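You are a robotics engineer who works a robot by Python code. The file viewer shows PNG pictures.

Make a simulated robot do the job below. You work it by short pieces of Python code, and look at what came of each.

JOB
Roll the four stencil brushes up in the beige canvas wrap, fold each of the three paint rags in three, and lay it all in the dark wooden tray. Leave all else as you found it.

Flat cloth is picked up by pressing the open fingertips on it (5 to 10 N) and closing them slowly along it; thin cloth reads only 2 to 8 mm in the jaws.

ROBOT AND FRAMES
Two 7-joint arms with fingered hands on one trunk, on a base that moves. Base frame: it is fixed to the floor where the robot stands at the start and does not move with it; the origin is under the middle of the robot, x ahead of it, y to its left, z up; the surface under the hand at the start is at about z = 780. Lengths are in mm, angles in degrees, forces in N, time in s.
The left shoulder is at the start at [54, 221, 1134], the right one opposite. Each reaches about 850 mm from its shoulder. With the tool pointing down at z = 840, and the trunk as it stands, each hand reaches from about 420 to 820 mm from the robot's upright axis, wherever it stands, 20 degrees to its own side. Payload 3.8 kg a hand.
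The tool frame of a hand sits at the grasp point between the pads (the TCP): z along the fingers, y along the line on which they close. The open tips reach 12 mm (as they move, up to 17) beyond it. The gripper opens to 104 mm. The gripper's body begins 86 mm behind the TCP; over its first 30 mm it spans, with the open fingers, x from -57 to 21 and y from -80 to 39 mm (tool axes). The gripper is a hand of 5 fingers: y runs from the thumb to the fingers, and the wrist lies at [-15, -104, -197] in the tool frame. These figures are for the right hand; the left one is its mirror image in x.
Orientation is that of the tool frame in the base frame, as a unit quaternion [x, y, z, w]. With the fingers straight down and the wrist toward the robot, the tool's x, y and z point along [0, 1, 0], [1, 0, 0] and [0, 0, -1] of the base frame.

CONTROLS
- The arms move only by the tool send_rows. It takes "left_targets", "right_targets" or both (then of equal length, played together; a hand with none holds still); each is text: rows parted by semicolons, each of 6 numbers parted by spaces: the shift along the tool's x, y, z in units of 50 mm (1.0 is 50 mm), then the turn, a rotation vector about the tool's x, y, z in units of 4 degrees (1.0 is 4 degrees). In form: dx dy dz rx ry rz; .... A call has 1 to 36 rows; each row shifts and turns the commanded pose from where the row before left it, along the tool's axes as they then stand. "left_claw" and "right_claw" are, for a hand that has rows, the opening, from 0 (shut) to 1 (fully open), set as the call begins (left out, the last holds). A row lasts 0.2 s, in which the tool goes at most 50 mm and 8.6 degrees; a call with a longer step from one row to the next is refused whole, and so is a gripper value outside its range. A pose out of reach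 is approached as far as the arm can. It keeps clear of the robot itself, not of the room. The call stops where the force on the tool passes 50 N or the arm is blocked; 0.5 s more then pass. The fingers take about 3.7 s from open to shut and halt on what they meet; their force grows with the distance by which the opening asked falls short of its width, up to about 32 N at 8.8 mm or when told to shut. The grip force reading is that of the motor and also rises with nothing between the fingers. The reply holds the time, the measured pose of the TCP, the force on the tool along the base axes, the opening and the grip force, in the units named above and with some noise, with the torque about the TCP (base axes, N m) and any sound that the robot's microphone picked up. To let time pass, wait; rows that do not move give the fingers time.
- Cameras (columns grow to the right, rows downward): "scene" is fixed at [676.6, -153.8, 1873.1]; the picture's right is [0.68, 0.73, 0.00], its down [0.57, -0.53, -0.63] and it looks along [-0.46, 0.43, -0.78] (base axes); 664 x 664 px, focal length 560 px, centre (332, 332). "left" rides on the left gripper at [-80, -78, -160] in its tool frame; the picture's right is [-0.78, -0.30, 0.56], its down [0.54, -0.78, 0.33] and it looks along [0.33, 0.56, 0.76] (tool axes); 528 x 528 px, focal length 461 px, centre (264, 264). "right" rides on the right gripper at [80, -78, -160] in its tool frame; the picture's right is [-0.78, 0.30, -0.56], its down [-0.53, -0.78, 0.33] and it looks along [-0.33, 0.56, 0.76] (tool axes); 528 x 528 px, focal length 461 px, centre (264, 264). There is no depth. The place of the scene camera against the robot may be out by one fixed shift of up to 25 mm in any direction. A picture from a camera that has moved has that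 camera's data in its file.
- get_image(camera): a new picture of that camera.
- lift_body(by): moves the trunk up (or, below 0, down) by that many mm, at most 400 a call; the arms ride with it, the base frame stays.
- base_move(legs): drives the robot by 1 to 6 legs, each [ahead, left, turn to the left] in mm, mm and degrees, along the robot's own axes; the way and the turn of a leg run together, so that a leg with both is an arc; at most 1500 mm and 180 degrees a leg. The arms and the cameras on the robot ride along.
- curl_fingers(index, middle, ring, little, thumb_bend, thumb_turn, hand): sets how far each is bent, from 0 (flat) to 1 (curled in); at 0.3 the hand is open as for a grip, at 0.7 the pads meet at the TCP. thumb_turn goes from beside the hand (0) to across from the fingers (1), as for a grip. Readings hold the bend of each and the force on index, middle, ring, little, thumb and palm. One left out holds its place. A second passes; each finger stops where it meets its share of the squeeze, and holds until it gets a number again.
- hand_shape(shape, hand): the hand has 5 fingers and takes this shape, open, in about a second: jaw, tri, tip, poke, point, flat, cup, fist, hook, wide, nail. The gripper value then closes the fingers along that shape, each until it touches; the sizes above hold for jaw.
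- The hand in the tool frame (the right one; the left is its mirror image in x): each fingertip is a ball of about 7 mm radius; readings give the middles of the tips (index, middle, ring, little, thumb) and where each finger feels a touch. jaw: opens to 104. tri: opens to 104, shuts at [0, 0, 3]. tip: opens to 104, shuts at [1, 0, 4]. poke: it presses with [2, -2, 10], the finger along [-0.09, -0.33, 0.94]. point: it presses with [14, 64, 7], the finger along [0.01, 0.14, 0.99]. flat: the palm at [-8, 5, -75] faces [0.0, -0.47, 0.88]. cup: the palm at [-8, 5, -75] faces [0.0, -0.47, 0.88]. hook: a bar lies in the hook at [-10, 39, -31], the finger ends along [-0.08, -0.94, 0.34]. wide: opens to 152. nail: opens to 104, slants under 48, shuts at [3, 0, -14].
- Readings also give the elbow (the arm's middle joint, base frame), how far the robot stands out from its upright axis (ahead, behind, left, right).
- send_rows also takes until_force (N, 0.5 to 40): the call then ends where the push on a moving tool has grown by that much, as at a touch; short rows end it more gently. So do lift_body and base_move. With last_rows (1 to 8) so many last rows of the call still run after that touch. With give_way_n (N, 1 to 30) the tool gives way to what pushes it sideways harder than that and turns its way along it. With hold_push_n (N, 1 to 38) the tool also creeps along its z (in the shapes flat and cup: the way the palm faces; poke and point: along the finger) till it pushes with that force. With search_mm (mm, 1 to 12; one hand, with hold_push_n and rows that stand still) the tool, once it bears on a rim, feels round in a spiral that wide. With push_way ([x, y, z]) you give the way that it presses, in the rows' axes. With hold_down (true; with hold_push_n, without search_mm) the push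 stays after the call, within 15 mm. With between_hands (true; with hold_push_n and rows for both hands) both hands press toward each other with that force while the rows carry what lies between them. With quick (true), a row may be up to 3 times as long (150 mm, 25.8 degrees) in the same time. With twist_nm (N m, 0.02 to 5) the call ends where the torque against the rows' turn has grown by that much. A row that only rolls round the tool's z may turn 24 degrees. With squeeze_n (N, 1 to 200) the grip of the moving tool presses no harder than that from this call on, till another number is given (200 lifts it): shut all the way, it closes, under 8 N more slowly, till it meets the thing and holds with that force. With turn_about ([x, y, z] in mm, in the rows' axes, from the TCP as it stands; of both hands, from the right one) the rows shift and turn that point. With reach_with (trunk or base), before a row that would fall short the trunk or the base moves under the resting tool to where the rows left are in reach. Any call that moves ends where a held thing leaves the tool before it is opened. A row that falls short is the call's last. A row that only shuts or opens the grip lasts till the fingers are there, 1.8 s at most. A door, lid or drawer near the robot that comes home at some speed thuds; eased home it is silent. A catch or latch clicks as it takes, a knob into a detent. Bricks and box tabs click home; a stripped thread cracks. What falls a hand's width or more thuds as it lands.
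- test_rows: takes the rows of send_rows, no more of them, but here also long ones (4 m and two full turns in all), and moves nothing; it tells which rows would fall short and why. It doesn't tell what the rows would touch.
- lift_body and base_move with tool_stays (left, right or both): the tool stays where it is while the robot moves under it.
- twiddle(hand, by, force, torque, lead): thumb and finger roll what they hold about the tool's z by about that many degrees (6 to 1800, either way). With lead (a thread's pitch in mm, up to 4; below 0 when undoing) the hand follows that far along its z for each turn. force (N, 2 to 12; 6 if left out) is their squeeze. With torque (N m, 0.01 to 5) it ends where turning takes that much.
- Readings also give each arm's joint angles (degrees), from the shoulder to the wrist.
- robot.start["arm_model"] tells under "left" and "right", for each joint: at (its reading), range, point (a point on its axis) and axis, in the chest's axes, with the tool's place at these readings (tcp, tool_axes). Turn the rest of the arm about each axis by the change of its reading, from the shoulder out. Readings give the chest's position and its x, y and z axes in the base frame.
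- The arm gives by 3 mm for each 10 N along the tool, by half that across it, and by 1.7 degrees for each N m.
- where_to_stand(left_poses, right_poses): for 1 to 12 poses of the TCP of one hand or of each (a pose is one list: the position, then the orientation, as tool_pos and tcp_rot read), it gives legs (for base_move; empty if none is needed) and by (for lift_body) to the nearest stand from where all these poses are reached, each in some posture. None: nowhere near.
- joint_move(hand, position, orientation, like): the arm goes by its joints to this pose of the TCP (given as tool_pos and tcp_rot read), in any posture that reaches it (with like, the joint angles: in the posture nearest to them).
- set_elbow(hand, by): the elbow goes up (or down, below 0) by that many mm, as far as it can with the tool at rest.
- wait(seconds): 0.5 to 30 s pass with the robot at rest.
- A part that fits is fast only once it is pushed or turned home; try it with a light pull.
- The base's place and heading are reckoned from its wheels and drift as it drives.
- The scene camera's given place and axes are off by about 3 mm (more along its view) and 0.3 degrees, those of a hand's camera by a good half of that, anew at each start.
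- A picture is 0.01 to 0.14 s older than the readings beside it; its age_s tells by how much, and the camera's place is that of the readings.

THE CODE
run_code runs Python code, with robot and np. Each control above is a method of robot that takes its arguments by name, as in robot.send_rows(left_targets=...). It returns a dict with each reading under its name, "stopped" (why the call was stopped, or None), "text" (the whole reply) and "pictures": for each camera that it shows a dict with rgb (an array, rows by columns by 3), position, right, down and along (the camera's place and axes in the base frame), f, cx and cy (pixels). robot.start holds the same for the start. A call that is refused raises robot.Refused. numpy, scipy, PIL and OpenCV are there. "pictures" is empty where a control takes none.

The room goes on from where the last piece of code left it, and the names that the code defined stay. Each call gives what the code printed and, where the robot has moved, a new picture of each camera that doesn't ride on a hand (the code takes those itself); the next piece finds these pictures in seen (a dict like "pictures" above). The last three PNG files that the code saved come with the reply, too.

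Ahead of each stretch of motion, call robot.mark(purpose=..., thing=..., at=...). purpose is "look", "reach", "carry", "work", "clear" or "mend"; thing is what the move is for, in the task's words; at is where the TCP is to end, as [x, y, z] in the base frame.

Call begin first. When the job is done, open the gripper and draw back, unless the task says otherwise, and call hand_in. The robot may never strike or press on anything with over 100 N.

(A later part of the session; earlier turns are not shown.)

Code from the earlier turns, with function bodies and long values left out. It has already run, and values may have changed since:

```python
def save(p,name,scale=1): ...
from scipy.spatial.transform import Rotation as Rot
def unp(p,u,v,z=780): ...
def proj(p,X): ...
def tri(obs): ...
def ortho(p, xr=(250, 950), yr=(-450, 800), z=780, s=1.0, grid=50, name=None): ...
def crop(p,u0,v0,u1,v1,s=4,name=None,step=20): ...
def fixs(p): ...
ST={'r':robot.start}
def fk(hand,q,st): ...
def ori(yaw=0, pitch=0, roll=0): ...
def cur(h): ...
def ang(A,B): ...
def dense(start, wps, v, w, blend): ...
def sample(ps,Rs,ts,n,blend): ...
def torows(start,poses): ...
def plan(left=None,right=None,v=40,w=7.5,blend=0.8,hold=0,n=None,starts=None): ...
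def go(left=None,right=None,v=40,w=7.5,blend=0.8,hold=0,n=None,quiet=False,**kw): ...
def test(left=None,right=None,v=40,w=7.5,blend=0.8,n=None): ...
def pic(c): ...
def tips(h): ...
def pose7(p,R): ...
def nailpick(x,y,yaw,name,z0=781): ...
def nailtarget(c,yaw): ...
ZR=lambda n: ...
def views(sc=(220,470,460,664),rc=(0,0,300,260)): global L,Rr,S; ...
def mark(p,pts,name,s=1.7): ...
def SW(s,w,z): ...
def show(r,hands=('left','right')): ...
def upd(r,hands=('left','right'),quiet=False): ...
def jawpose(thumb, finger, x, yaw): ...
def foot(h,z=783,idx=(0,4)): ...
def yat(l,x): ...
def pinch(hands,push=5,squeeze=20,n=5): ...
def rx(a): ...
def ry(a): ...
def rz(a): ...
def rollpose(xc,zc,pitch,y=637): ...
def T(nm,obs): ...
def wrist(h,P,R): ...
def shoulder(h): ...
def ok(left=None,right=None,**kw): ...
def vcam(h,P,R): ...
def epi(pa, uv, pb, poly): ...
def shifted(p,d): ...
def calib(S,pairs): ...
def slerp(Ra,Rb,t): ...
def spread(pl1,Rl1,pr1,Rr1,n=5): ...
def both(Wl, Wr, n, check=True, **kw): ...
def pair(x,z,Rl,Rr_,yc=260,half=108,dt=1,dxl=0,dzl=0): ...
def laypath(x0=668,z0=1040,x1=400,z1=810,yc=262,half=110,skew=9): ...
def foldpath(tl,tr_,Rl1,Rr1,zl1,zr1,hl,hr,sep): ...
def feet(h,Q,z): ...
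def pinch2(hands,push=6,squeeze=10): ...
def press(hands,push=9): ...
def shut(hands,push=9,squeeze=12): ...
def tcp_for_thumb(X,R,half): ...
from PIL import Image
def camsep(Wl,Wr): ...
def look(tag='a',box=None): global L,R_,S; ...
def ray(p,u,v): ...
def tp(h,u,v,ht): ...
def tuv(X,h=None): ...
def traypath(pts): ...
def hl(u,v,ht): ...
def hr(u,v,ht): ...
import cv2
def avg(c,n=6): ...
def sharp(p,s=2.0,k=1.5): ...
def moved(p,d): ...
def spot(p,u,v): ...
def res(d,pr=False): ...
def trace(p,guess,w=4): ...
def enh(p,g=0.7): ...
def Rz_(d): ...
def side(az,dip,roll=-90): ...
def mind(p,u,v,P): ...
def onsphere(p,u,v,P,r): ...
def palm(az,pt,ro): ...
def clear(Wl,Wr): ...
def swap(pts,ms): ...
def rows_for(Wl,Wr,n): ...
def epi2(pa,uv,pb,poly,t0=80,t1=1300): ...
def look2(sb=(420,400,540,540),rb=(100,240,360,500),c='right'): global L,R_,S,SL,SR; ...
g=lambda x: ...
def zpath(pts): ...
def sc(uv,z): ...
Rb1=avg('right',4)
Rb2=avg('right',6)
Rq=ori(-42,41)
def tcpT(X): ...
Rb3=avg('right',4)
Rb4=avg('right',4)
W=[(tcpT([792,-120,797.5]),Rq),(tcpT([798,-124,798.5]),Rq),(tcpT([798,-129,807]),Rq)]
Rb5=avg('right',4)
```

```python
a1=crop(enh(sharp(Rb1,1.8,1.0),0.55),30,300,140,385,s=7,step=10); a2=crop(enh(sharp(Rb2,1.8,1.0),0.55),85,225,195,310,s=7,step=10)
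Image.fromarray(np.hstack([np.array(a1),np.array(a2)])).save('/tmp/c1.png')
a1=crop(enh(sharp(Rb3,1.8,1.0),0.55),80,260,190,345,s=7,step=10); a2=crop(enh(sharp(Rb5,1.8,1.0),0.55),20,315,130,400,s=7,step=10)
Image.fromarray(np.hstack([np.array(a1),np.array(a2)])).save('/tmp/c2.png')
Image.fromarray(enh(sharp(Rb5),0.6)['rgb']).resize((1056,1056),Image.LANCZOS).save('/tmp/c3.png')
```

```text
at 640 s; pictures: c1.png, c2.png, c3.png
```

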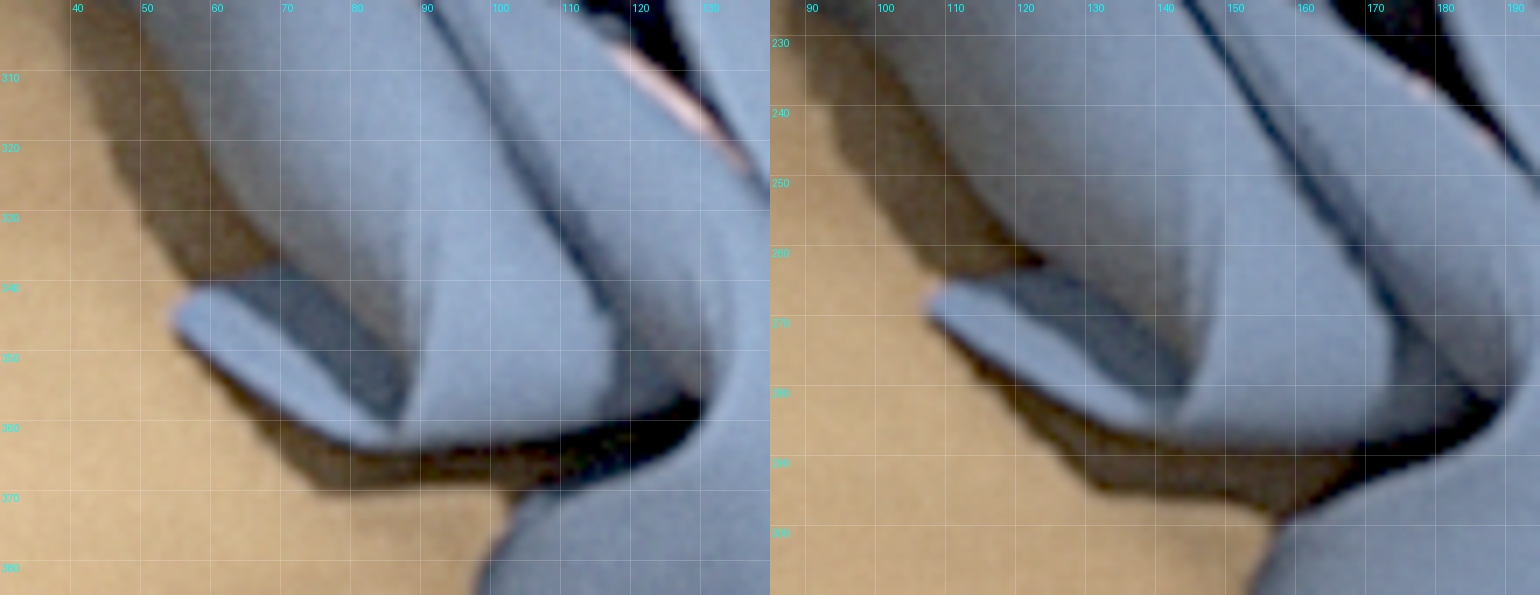

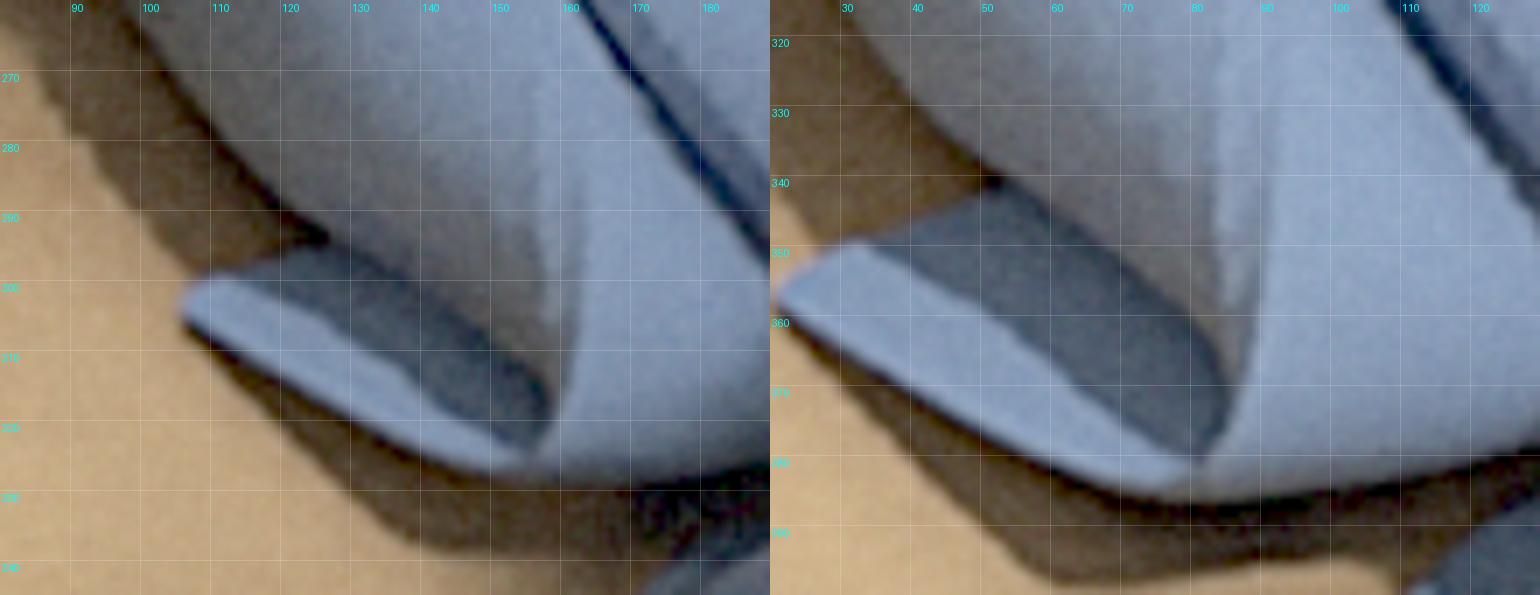

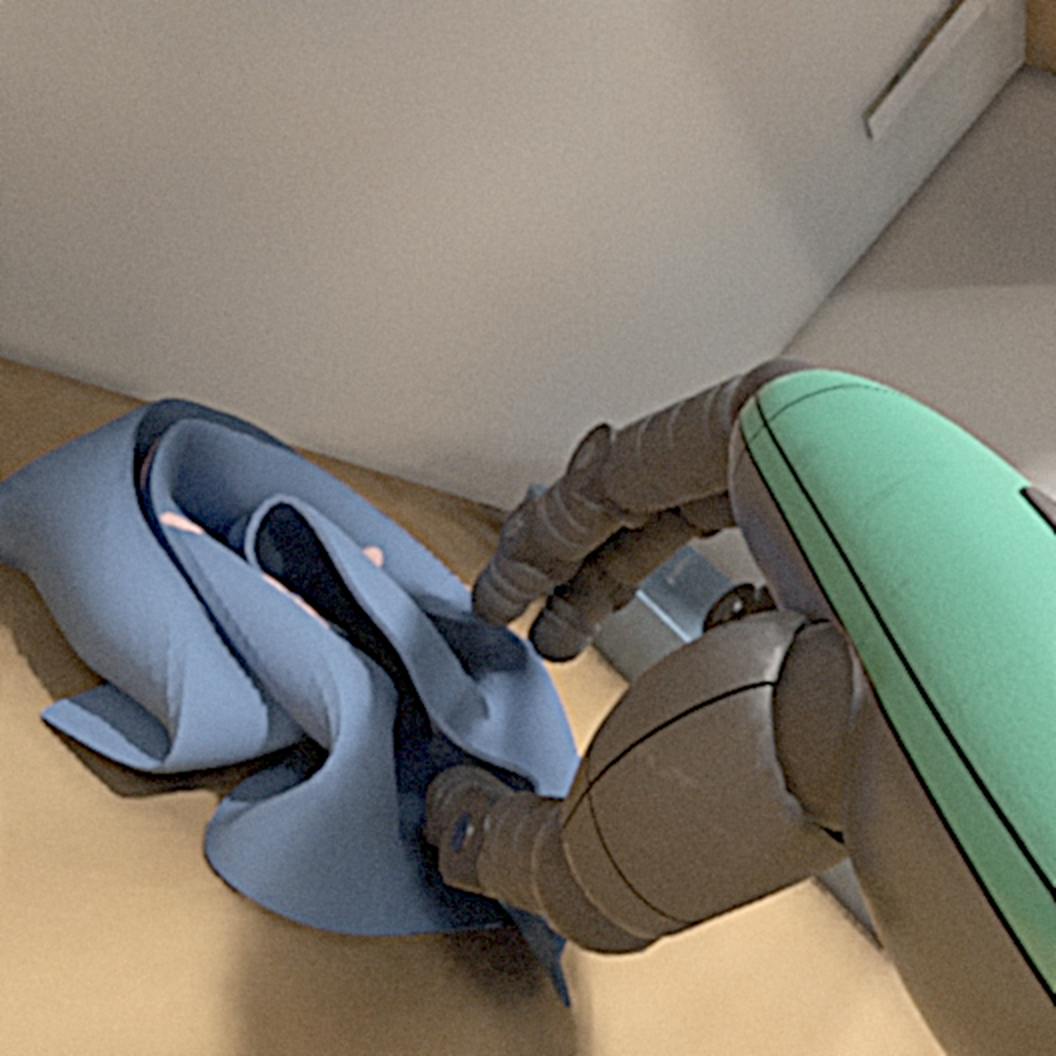

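```python
th=np.array(ST['r']['right_fingertips'][4]); Rq=ori(-46,18)
W=[(tcpT([791,-132,800]),Rq)]
print(ok(right=W),np.linalg.norm(wrist('right',*W[0])-shoulder('right')))
r=go(right=W,n=6,until_force=4); print(tips('right').round(1))
Rb6=avg('right',4); crop(enh(sharp(Rb6,1.8,1.0),0.55),130,250,350,500,s=4.2,name='/tmp/c1.png',step=20)
```

```text
(True, 'every row is in reach') 623.5807375037252
t 642.2 stopped: None
  right [805.6, -147.2, 810.3] y [ 0.66 -0.68  0.3 ] z [ 0.21 -0.22 -0.95] F [-0.4, 0.7, 0.1] open 31.8 grip 0.0
[[ 826.5 -159.3  812.6]
 [ 815.  -168.4  812.8]
 [ 770.6 -147.7  860.7]
 [ 761.6 -153.3  866.9]
 [ 790.5 -131.9  800.5]]
at 642 s; pictures: scene, c1.png
```

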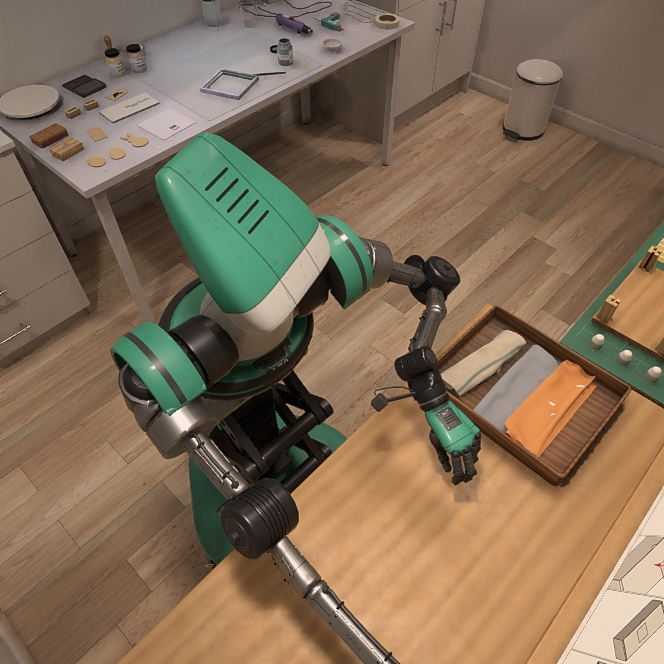

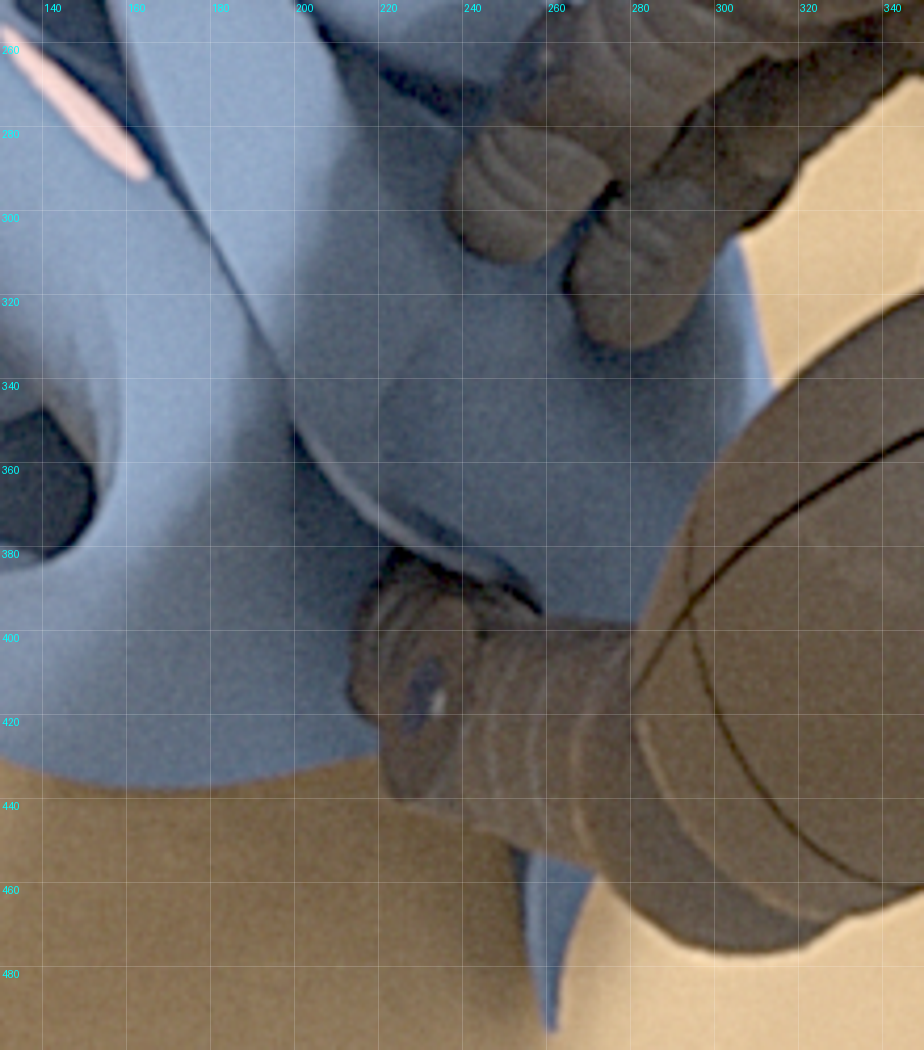

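```python
look()
R_=avg('right',4)
crop(enh(sharp(R_),0.75),0,0,528,528,s=2,name='/tmp/c2.png',step=40)
print(cur('right')[0], tips('right'))
print(ST['r']['text'])
```

```text
[ 805.6 -147.2  810.3] [[ 826.5 -159.3  812.6]
 [ 815.  -168.4  812.8]
 [ 770.6 -147.7  860.7]
 [ 761.6 -153.3  866.9]
 [ 790.5 -131.9  800.5]]
t: 642.2
left_tool_pos: [504.3, 317.8, 865.2]
left_tcp_rot: [0.772, 0.607, 0.12, 0.15]
left_wrist_force: [-0.7, 0.2, 0.6]
left_torque: [0.01, -0.01, 0.01]
left_opening: 19.2
left_grasp_force: 0.1
left_shape: tri
left_bend: [0.63, 0.63, 0.95, 0.96, 0.62, 1.0]
left_finger forces: [0.1, 0.0, 0.1, 0.1, 0.0, 0.0]
left_fingertips: [[-9.1, 16.5, 4.6], [8.6, 15.0, 3.9], [25.3, -6.7, -56.3], [36.3, -7.1, -61.0], [0.2, -17.3, 3.5]]
left_joint angles: [42.0, 54.3, -39.5, 138.1, 19.1, -69.9, 51.4]
left_elbow: [183.1, 645.0, 914.9]
right_tool_pos: [805.6, -147.2, 810.3]
right_tcp_rot: [0.916, 0.371, 0.058, 0.142]
right_wrist_force: [-0.4, 0.7, 0.1]
right_torque: [-0.1, -0.07, -0.03]
right_opening: 31.8
right_grasp_force: 0.0
right_shape: tri
right_bend: [0.57, 0.58, 0.95, 0.96, 0.57, 1.0]
right_finger forces: [0.1, 0.0, 0.0, 0.0, 0.0, 0.1]
right_fingertips: [[6.6, 22.8, 4.8], [-8.0, 21.5, 4.2], [-25.5, -7.6, -55.3], [-35.8, -7.8, -61.9], [-0.2, -23.5, 2.8]]
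right_joint angles: [87.4, 3.6, -16.8, 13.8, -29.9, -53.3, 63.5]
right_elbow: [357.9, -34.1, 1012.8]
right joints allow a turn about the tool's z of: [0.0, -60.0]
trunk travel left (down, up): [-154.0, 302.0]
robot x, y, heading: [-6.2, 197.9, -0.3]
stands out: [850.0, 320.0, 520.0, 380.0]
chest position: [32.4, 199.1, 1076.4]
chest axes: [[0.9716, -0.0069, -0.2364], [0.0071, 1.0, 0.0001], [0.2364, -0.0018, 0.9717]]
at 642 s; pictures: s.png, h.png, c2.png
```

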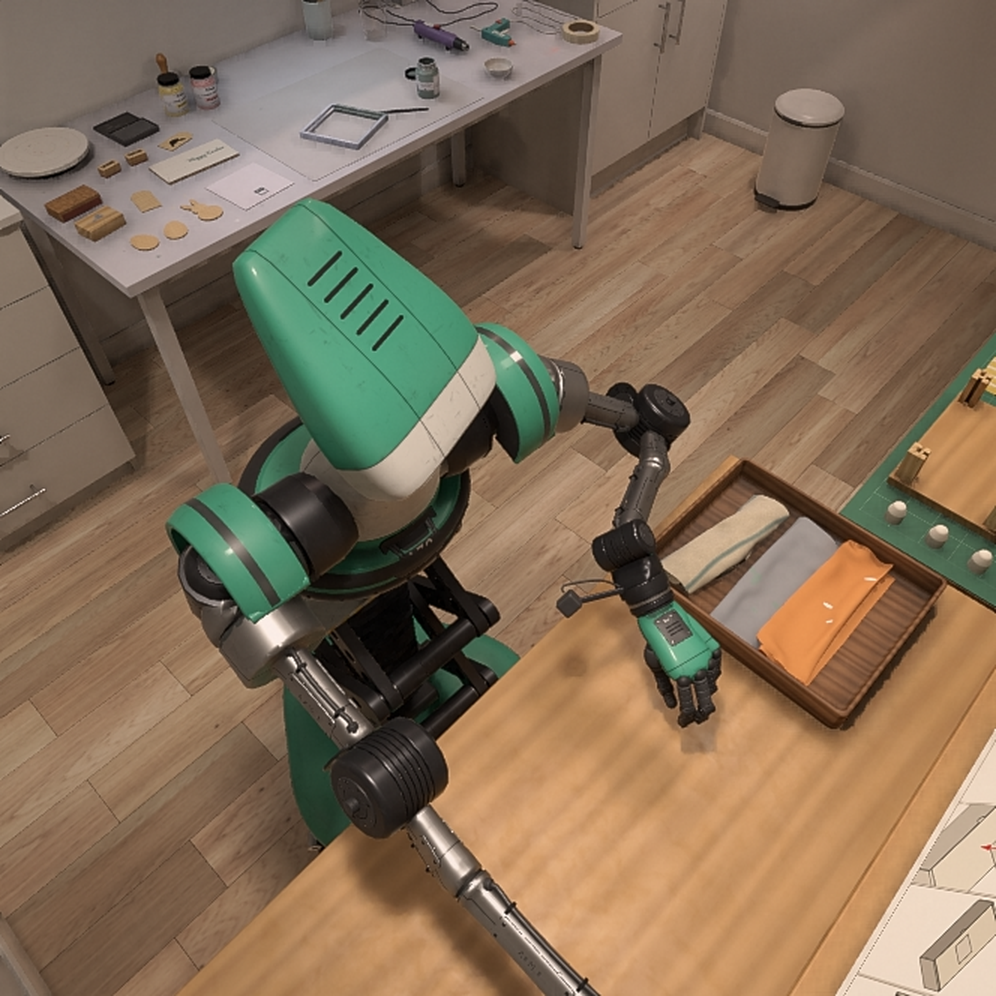

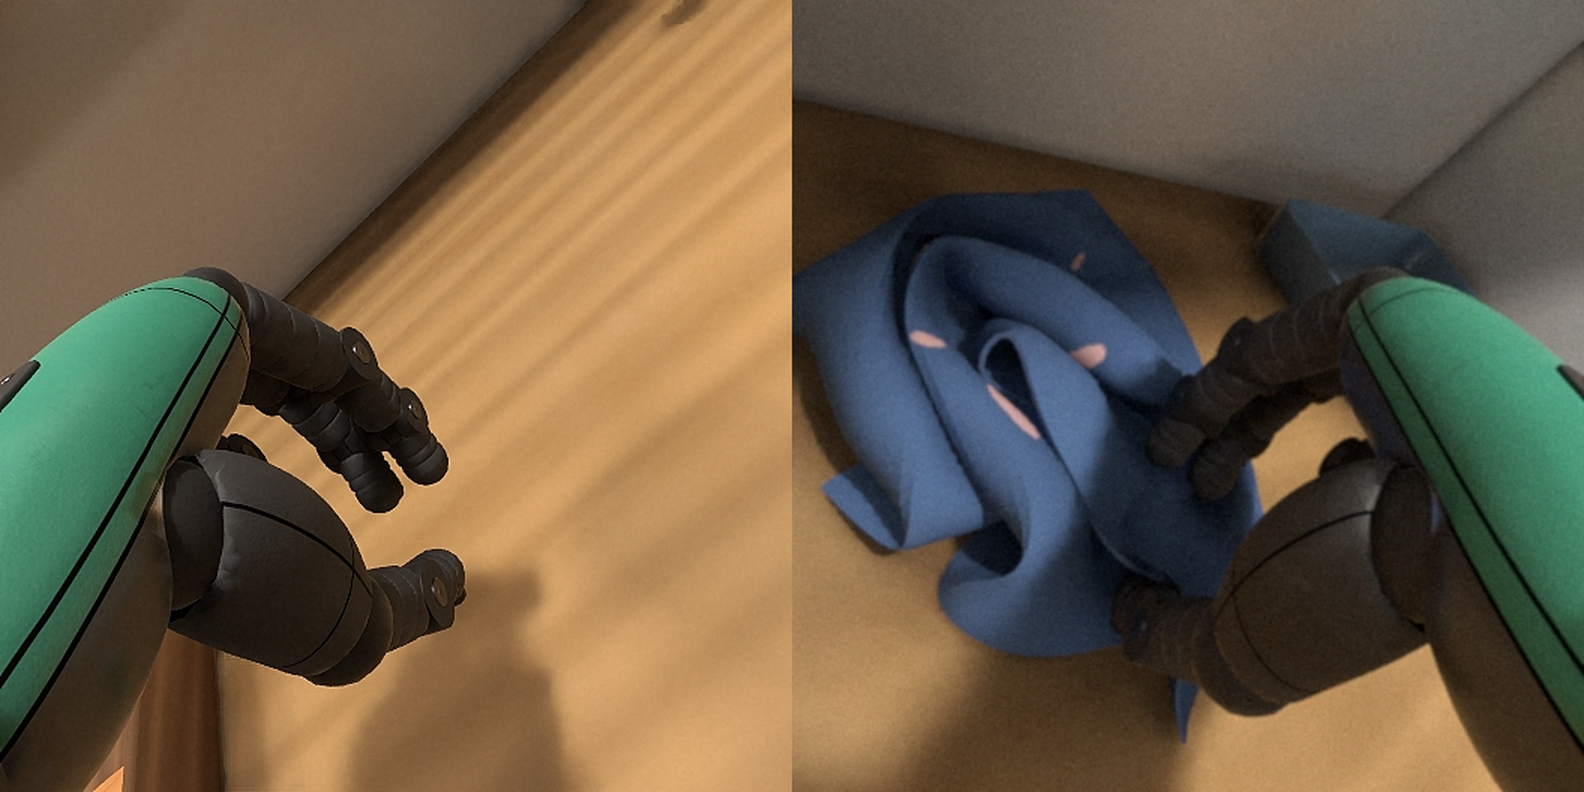

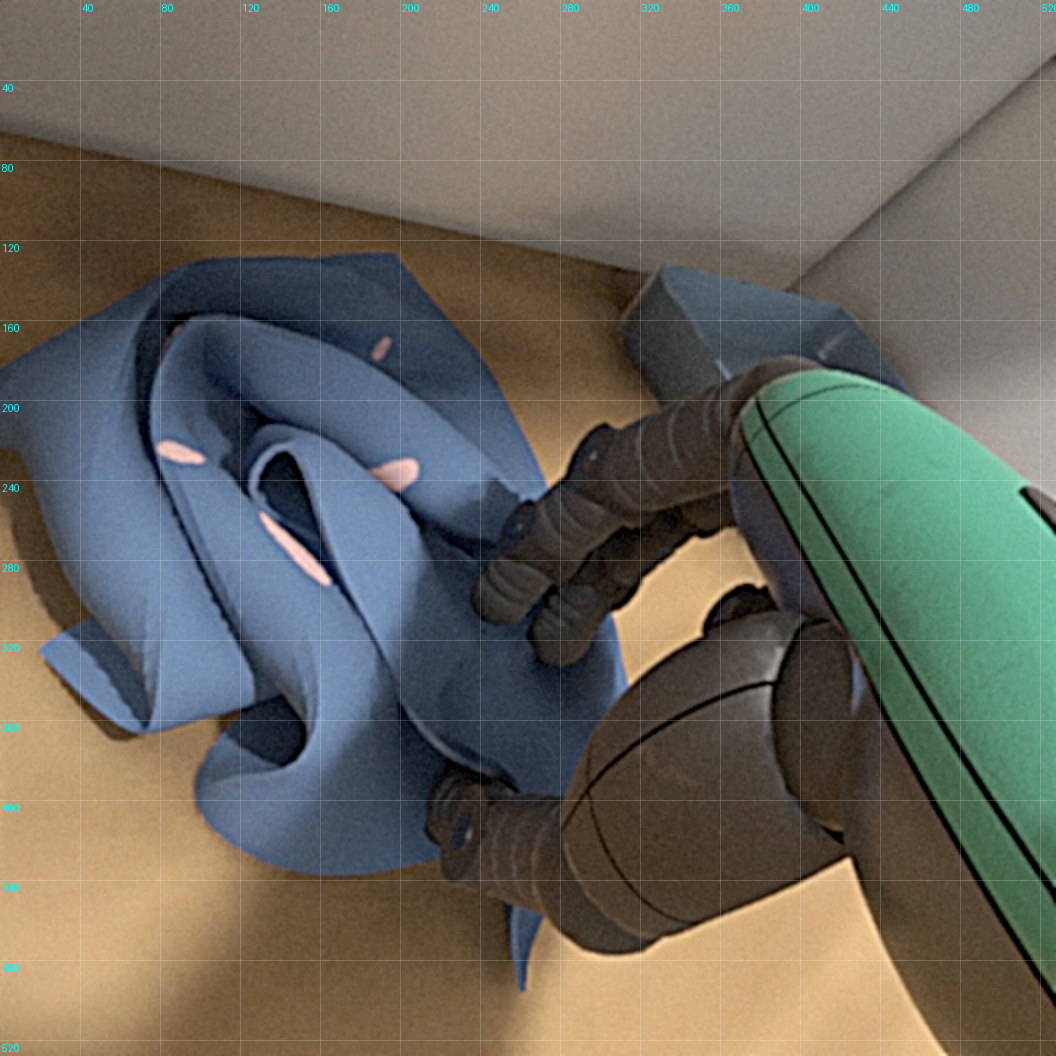

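```python
P,R=cur('right')
Pg=P-14*R[:,1]+np.array([0,0,-1.5])
robot.mark(purpose='reach',thing='blue paint rag',at=Pg.round().tolist())
r=go(right=[(Pg,R)],n=5,hold=3,right_claw=0,squeeze_n=12)
R_=avg('right',4)
crop(enh(sharp(R_),0.7),100,200,400,528,s=3.2,name='/tmp/c2.png',step=20)
print(tips('right'),r['right_finger forces'],r['right_opening'])
```

```text
t 644.3 stopped: None
  right [796.2, -137.9, 803.9] y [ 0.66 -0.68  0.3 ] z [ 0.21 -0.22 -0.95] F [-0.36, 0.38, 0.24] open 0.0 grip 12.0
[[ 803.3 -133.9  801.1]
 [ 790.7 -146.5  799.1]
 [ 762.6 -137.5  855.5]
 [ 751.9 -144.1  862.5]
 [ 791.8 -133.2  797.3]] [0.1, 0.0, 0.0, 0.0, 0.0, 0.0] 0.0
at 645 s; pictures: scene, c2.png
```

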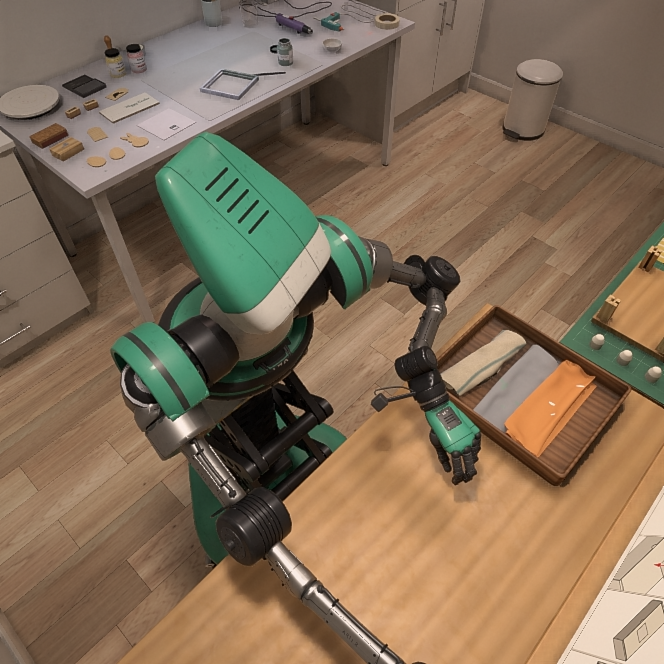

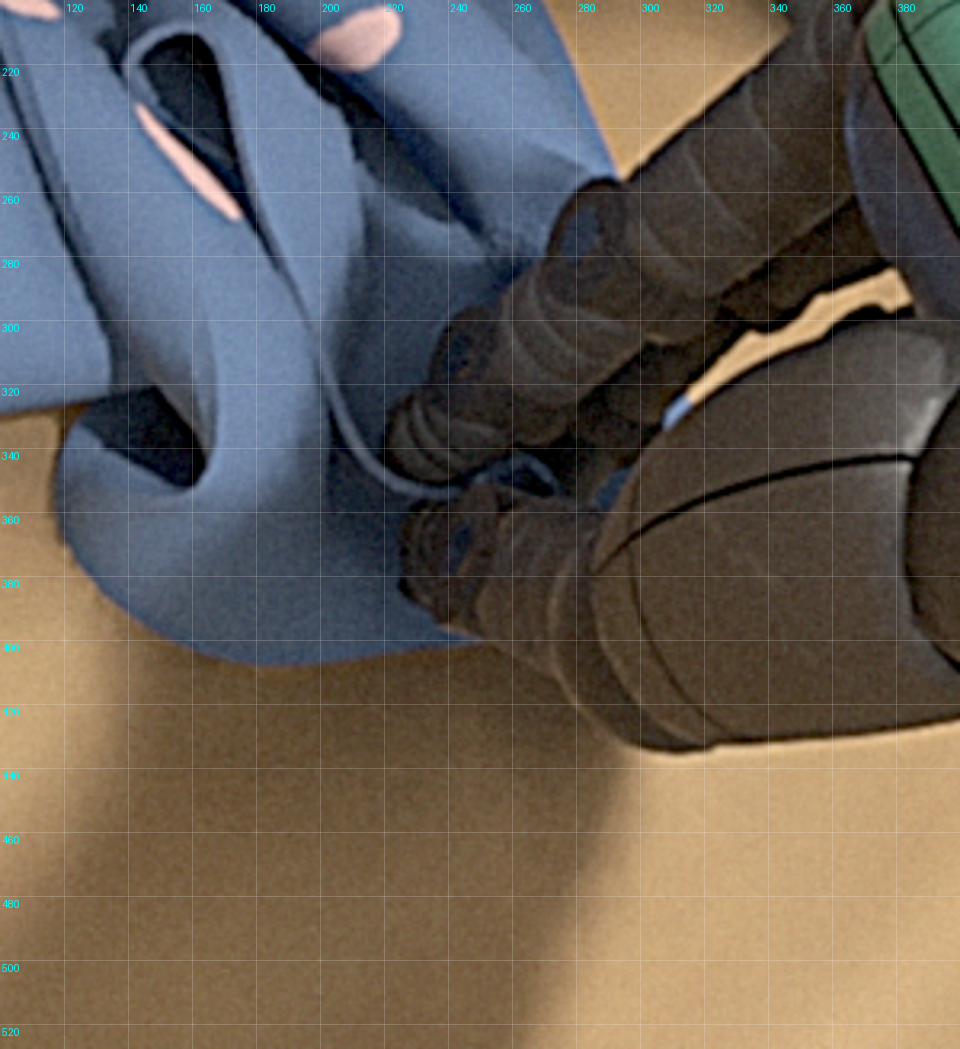

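```python
P,R=cur('right')
W=[(P+np.array([-8,6,35]),R),(np.array([760,-112,900.]),ori(-40,20))]
print(ok(right=W,n=6))
robot.mark(purpose='carry',thing='blue paint rag',at=[760,-112,900])
r=go(right=W,n=6)
R_=avg('right',3); L=pic('left')
crop(enh(sharp(R_),0.7),0,0,528,528,s=2,name='/tmp/c2.png',step=40)
print(tips('right'),r['right_finger forces'],r['right_opening'])
```

```text
(True, 'every row is in reach')
t 646.3 stopped: None
  right [759.8, -111.5, 899.5] y [ 0.72 -0.6   0.35] z [ 0.27 -0.22 -0.94] F [-0.2, 0.1, -0.2] open 0.0 grip 11.8
[[ 767.9 -105.8  896.1]
 [ 758.6 -119.2  895.8]
 [ 722.5 -113.3  960. ]
 [ 712.7 -120.6  964.1]
 [ 755.2 -107.5  892.7]] [0.0, 0.0, 0.0, 0.0, 0.1, 0.1] 0.0
at 647 s; pictures: scene, c2.png
```

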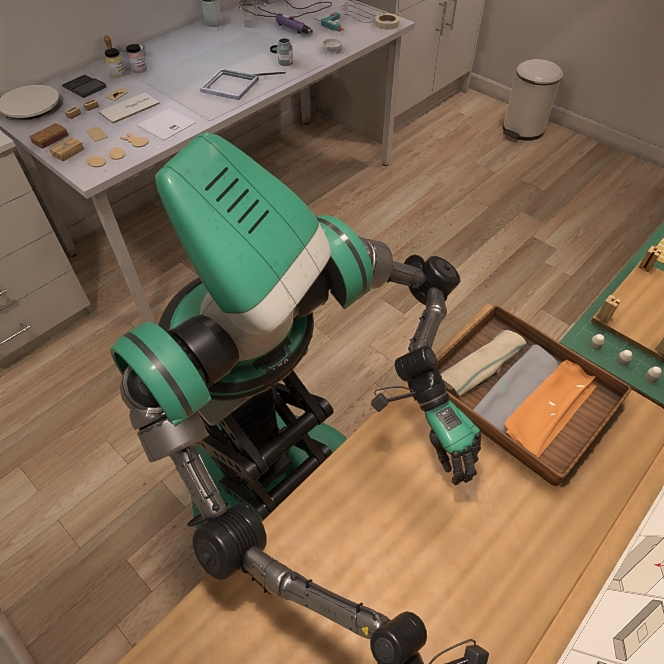

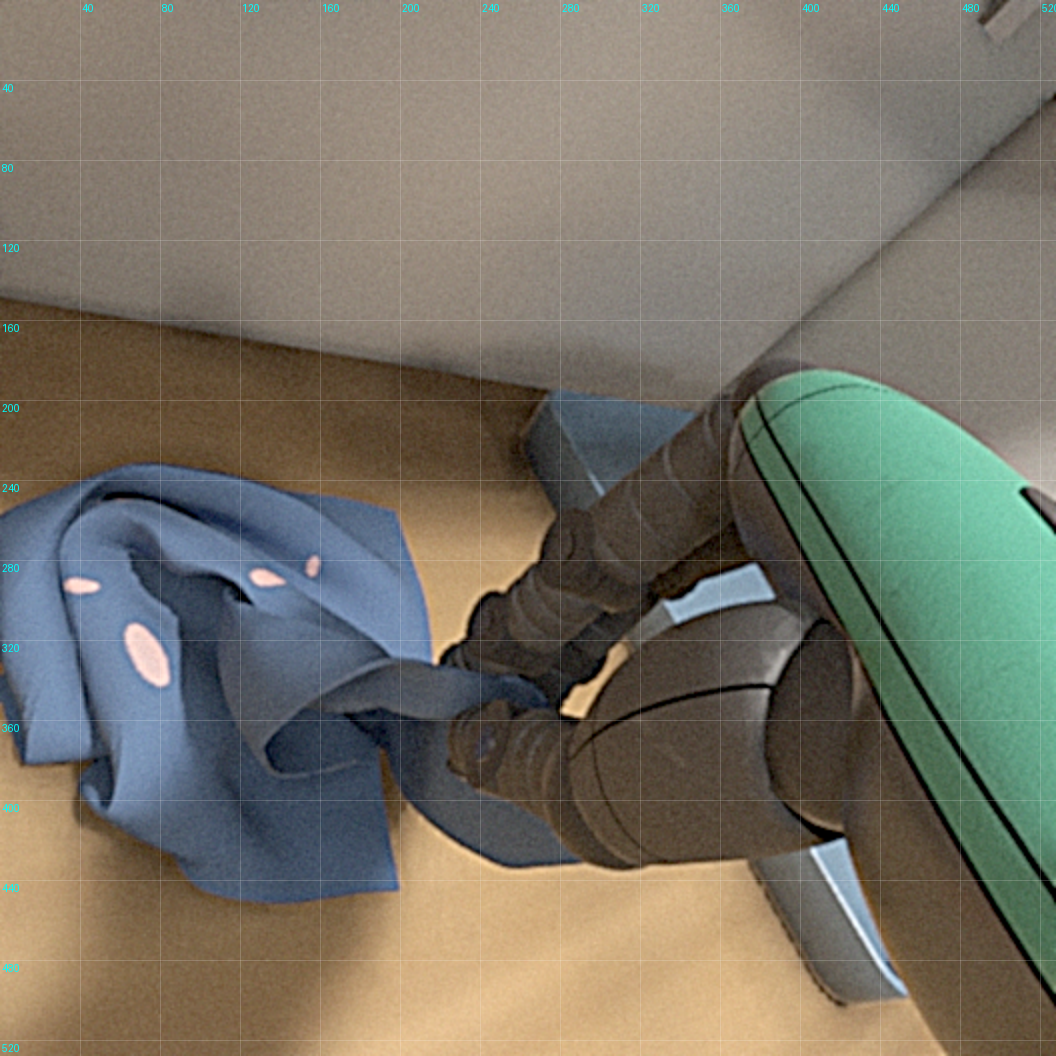

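```python
robot.mark(purpose='carry',thing='blue paint rag',at=[560,130,1140])
r=upd(robot.lift_body(by=62))
print(cur('left')[0],cur('right')[0],r['left_elbow'],r['chest position'])
Wr=[(np.array([690,-50,1040.]),ori(-20,26),1),(np.array([610,50,1110.]),ori(2,28),1),(np.array([560,130,1140.]),ori(15,30),1)]
Pl,Rl=cur('left'); Rl1=side(-75,8)
Wl=[(Pl+(np.array([520,320,1000.])-Pl)*t,slerp(Rl,Rl1,t),1) for t in (1/3,2/3,1)]
print(Rot.from_matrix(Rl.T@Rl1).magnitude()*57.3)
k=rows_for(Wl,Wr,18)
print(robot.test_rows(**k)['text'][:600])
print(clear(Wl,Wr))
```

```text
t 647.9 stopped: None
  left [504.5, 317.7, 925.9] y [ 0.9  -0.22  0.37] z [ 0.36 -0.09 -0.93] F [-0.3, 0.0, 0.2] open 19.2 grip 0.0
  right [760.3, -111.7, 959.7] y [ 0.72 -0.6   0.34] z [ 0.26 -0.22 -0.94] F [-0.3, 0.1, 0.3] open 0.0 grip 12.2
[504.5 317.7 925.9] [ 760.3 -111.7  959.7] [149.0, 597.2, 926.1] [8.5, 199.2, 1143.5]
83.14377583505606
every row is in reach
left fingertips at the last pose, as now bent (base frame): [[537.0, 319.0, 1010.0], [536.0, 322.0, 992.0], [498.0, 374.0, 984.0], [495.0, 381.0, 974.0], [504.0, 313.0, 1001.0]]
right fingertips at the last pose, as now bent (base frame): [[559.0, 139.0, 1138.0], [564.0, 124.0, 1138.0], [529.0, 96.0, 1196.0], [528.0, 84.0, 1200.0], [553.0, 128.0, 1133.0]]
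[(302, 1, 7), (293, 7, 7), (239, 0, 0)]
at 648 s; pictures: scene
```

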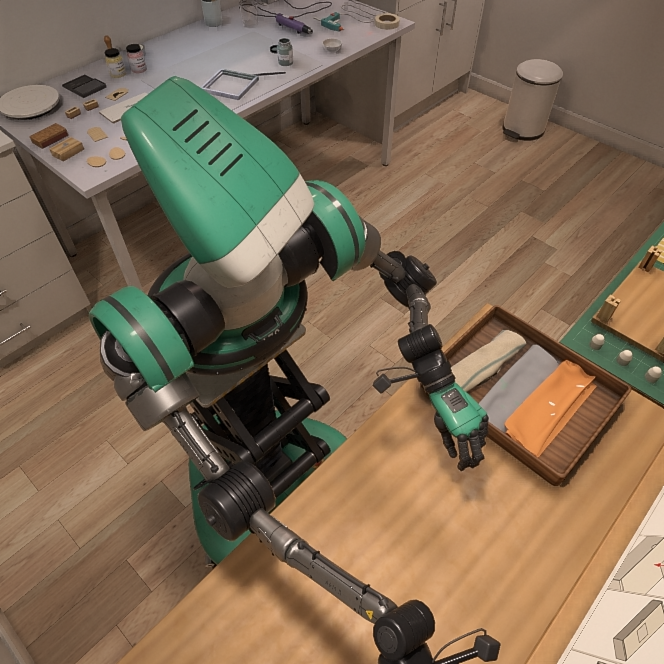

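```python
r=both(Wl,Wr,18,left_claw=0.25)
print(r['left_elbow'],r['right_elbow'],r['left_joint angles'],r['right_joint angles'])
look(box=(330,380,664,664))
```

```text
t 652.5 stopped: None
  left [520.3, 320.8, 1001.3] y [0.96 0.27 0.  ] z [ 0.26 -0.95 -0.14] F [-0.5, 0.2, -0.2] open 26.5 grip 0.1
  right [558.0, 129.9, 1141.0] y [0.83 0.23 0.5 ] z [ 0.49  0.13 -0.86] F [-0.1, 0.7, 0.0] open 0.0 grip 11.9
[75.9, 540.0, 871.0] [286.0, -82.9, 979.9] [8.0, 24.2, 2.0, 123.4, 64.3, -42.9, 54.4] [60.3, 14.0, -23.5, 119.4, 19.2, -93.1, 22.7]
at 654 s; pictures: scene, s.png, h.png
```

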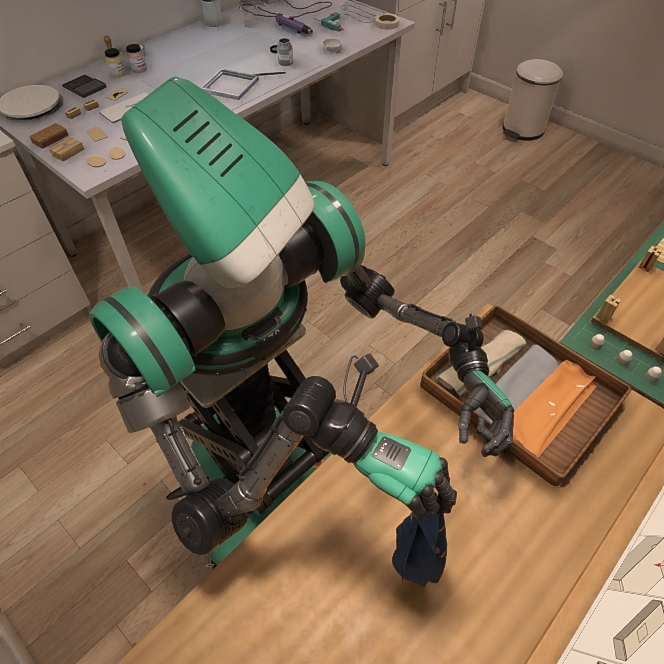

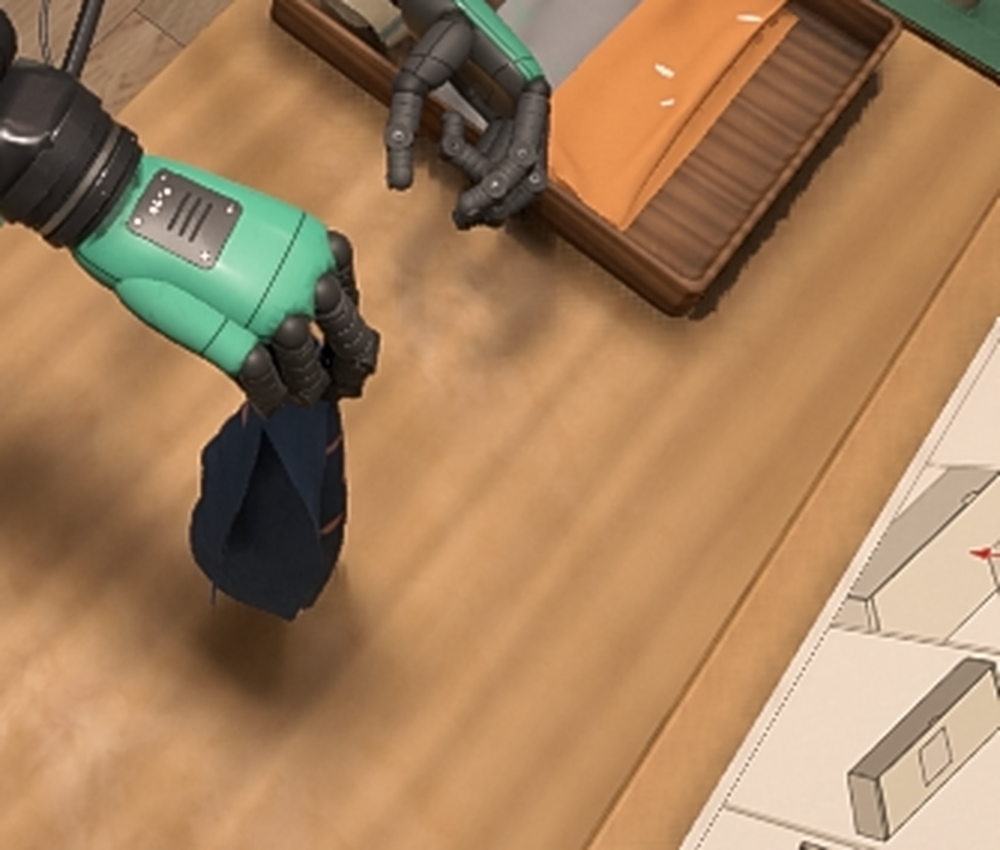

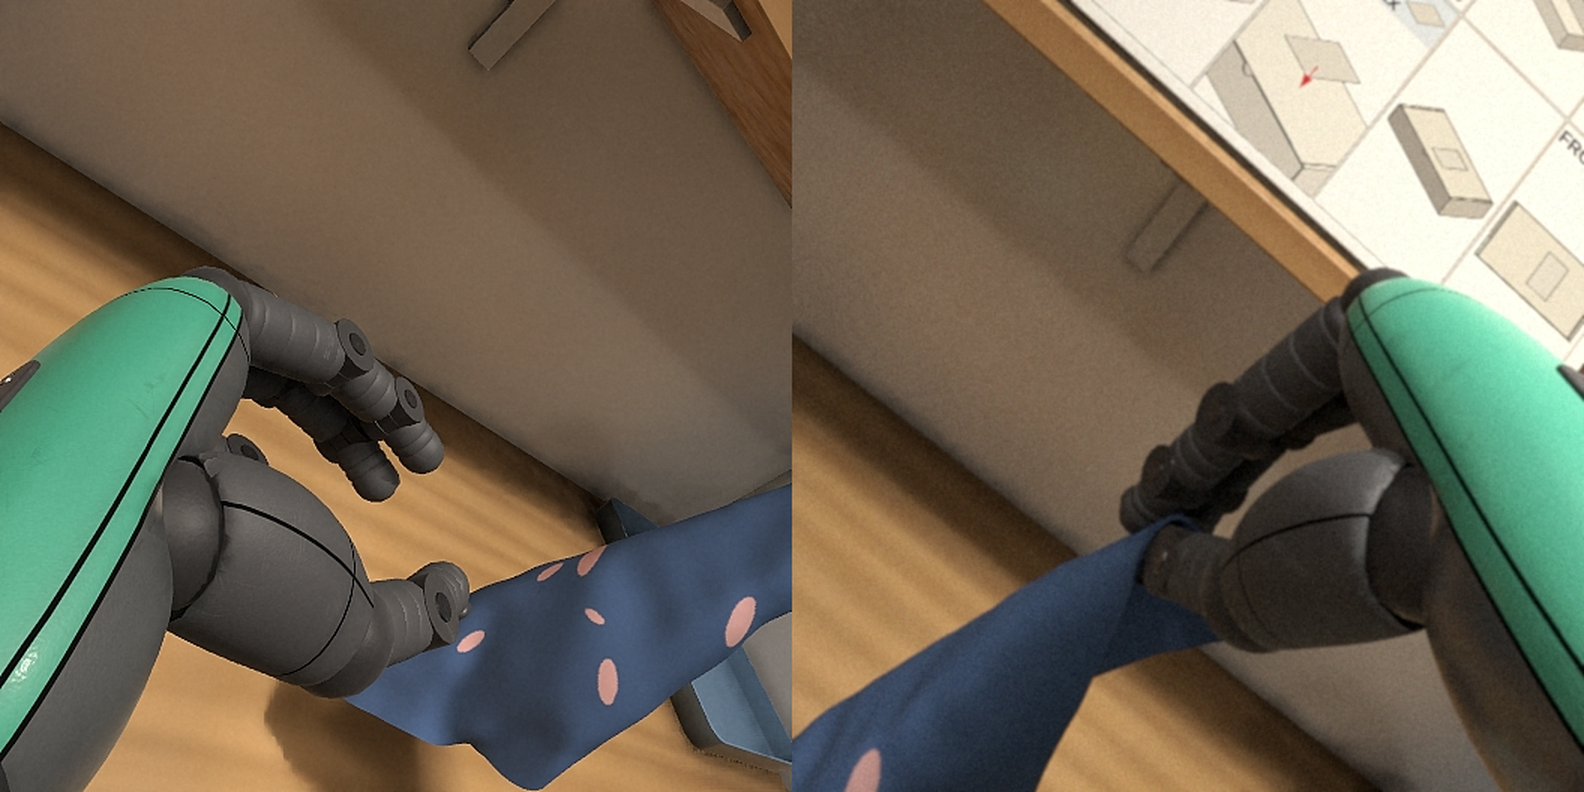

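```python
def virt(p,X,f=900,W=520,H=900):
    o=np.array(p['position']); a=np.array(X,float)-o; a/=np.linalg.norm(a)
    rt=np.cross(a,[0,0,1.]); rt/=np.linalg.norm(rt); dn=np.cross(a,rt)
    U,V=np.meshgrid(np.arange(W)+.5-W/2,np.arange(H)+.5-H/2)
    D=a+U[...,None]*rt/f+V[...,None]*dn/f
    uv=proj(p,o+D*100).astype(np.float32); uv[(D@np.array(p['along']))<=0]=-100
    im=cv2.remap(np.ascontiguousarray(p['rgb']),uv[...,0]-.5,uv[...,1]-.5,cv2.INTER_CUBIC)
    return dict(rgb=im,position=o,right=rt,down=dn,along=a,f=f,cx=W/2,cy=H/2)
def panel(vs,name='/tmp/v.png',step=50):
    ims=[crop(v,0,0,v['rgb'].shape[1],v['rgb'].shape[0],s=1,step=step) for v in vs]
    Image.fromarray(np.hstack([np.array(i) for i in ims])).save(name)
S=avg('scene',5); L=avg('left',3); R_=avg('right',4)
C=np.array([555,125,990.])
VL=virt(enh(L,0.6),C,f=750); VR=virt(enh(sharp(R_),0.6),C+[0,0,70],f=750); VS=virt(enh(sharp(S,1.0,0.8),0.45),C,f=3600)
panel([VL,VR,VS])
```

```text
at 655 s; pictures: v.png
```

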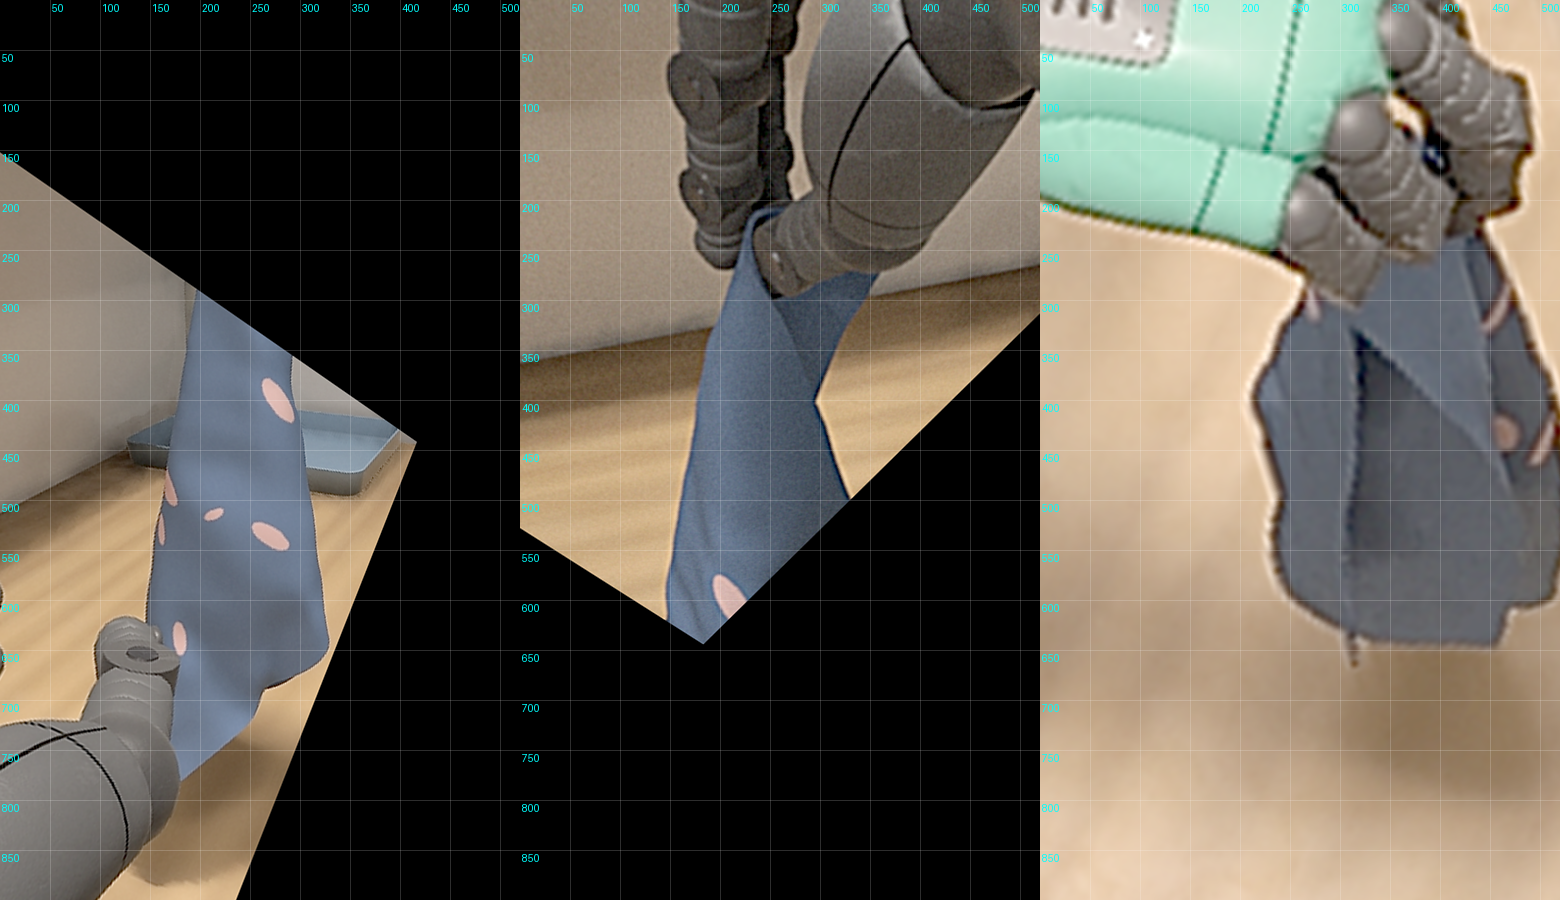

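```python
am=robot.start['arm_model']['right']
print([ (j['range']) for j in am['joints']] if 'joints' in am else am.keys())
print(ST['r']["right joints allow a turn about the tool's z of"] if "right joints allow a turn about the tool's z of" in ST['r'] else None)
P0,Rr0=cur('right')
import re
for P1 in [np.array([580,130,1140.])]:
  for az in (0,25,50,75):
    for pt in (30,50,70):
        best=None
        for ro in (45,60,75,90,105,120,135,150,165):
            W=[(P0+(P1-P0)*t,palm(15+(az-15)*t,30+(pt-30)*t,ro*t),1) for t in (.25,.5,.75,1)]
            t=robot.test_rows(**rows_for(None,W,30))['text']
            if 'every row' in t: best=ro
            else: break
        print(az,pt,best,None if best is None else az-best, None if best is None else (wrist('right',P1,palm(az,pt,best))-P1).round())
```

```text
dict_keys(['at', 'range', 'point', 'axis', 'slides', 'tcp', 'tool_axes'])
[70.0, -210.0]
0 30 135 -135 [-44.  84. 202.]
0 50 90 -90 [-161.  104.  115.]
0 70 120 -120 [-172.   98.  104.]
25 30 165 -140 [-31.  31. 219.]
25 50 120 -95 [-155.   35.  157.]
25 70 135 -110 [-184.    7.  127.]
50 30 165 -115 [-41.  15. 219.]
50 50 165 -115 [-89. -41. 201.]
50 70 165 -115 [-129.  -90.  158.]
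75 30 165 -90 [-44.  -4. 219.]
75 50 165 -90 [-63. -75. 201.]
75 70 165 -90 [ -79. -136.  158.]
at 655 s; pictures: scene
```

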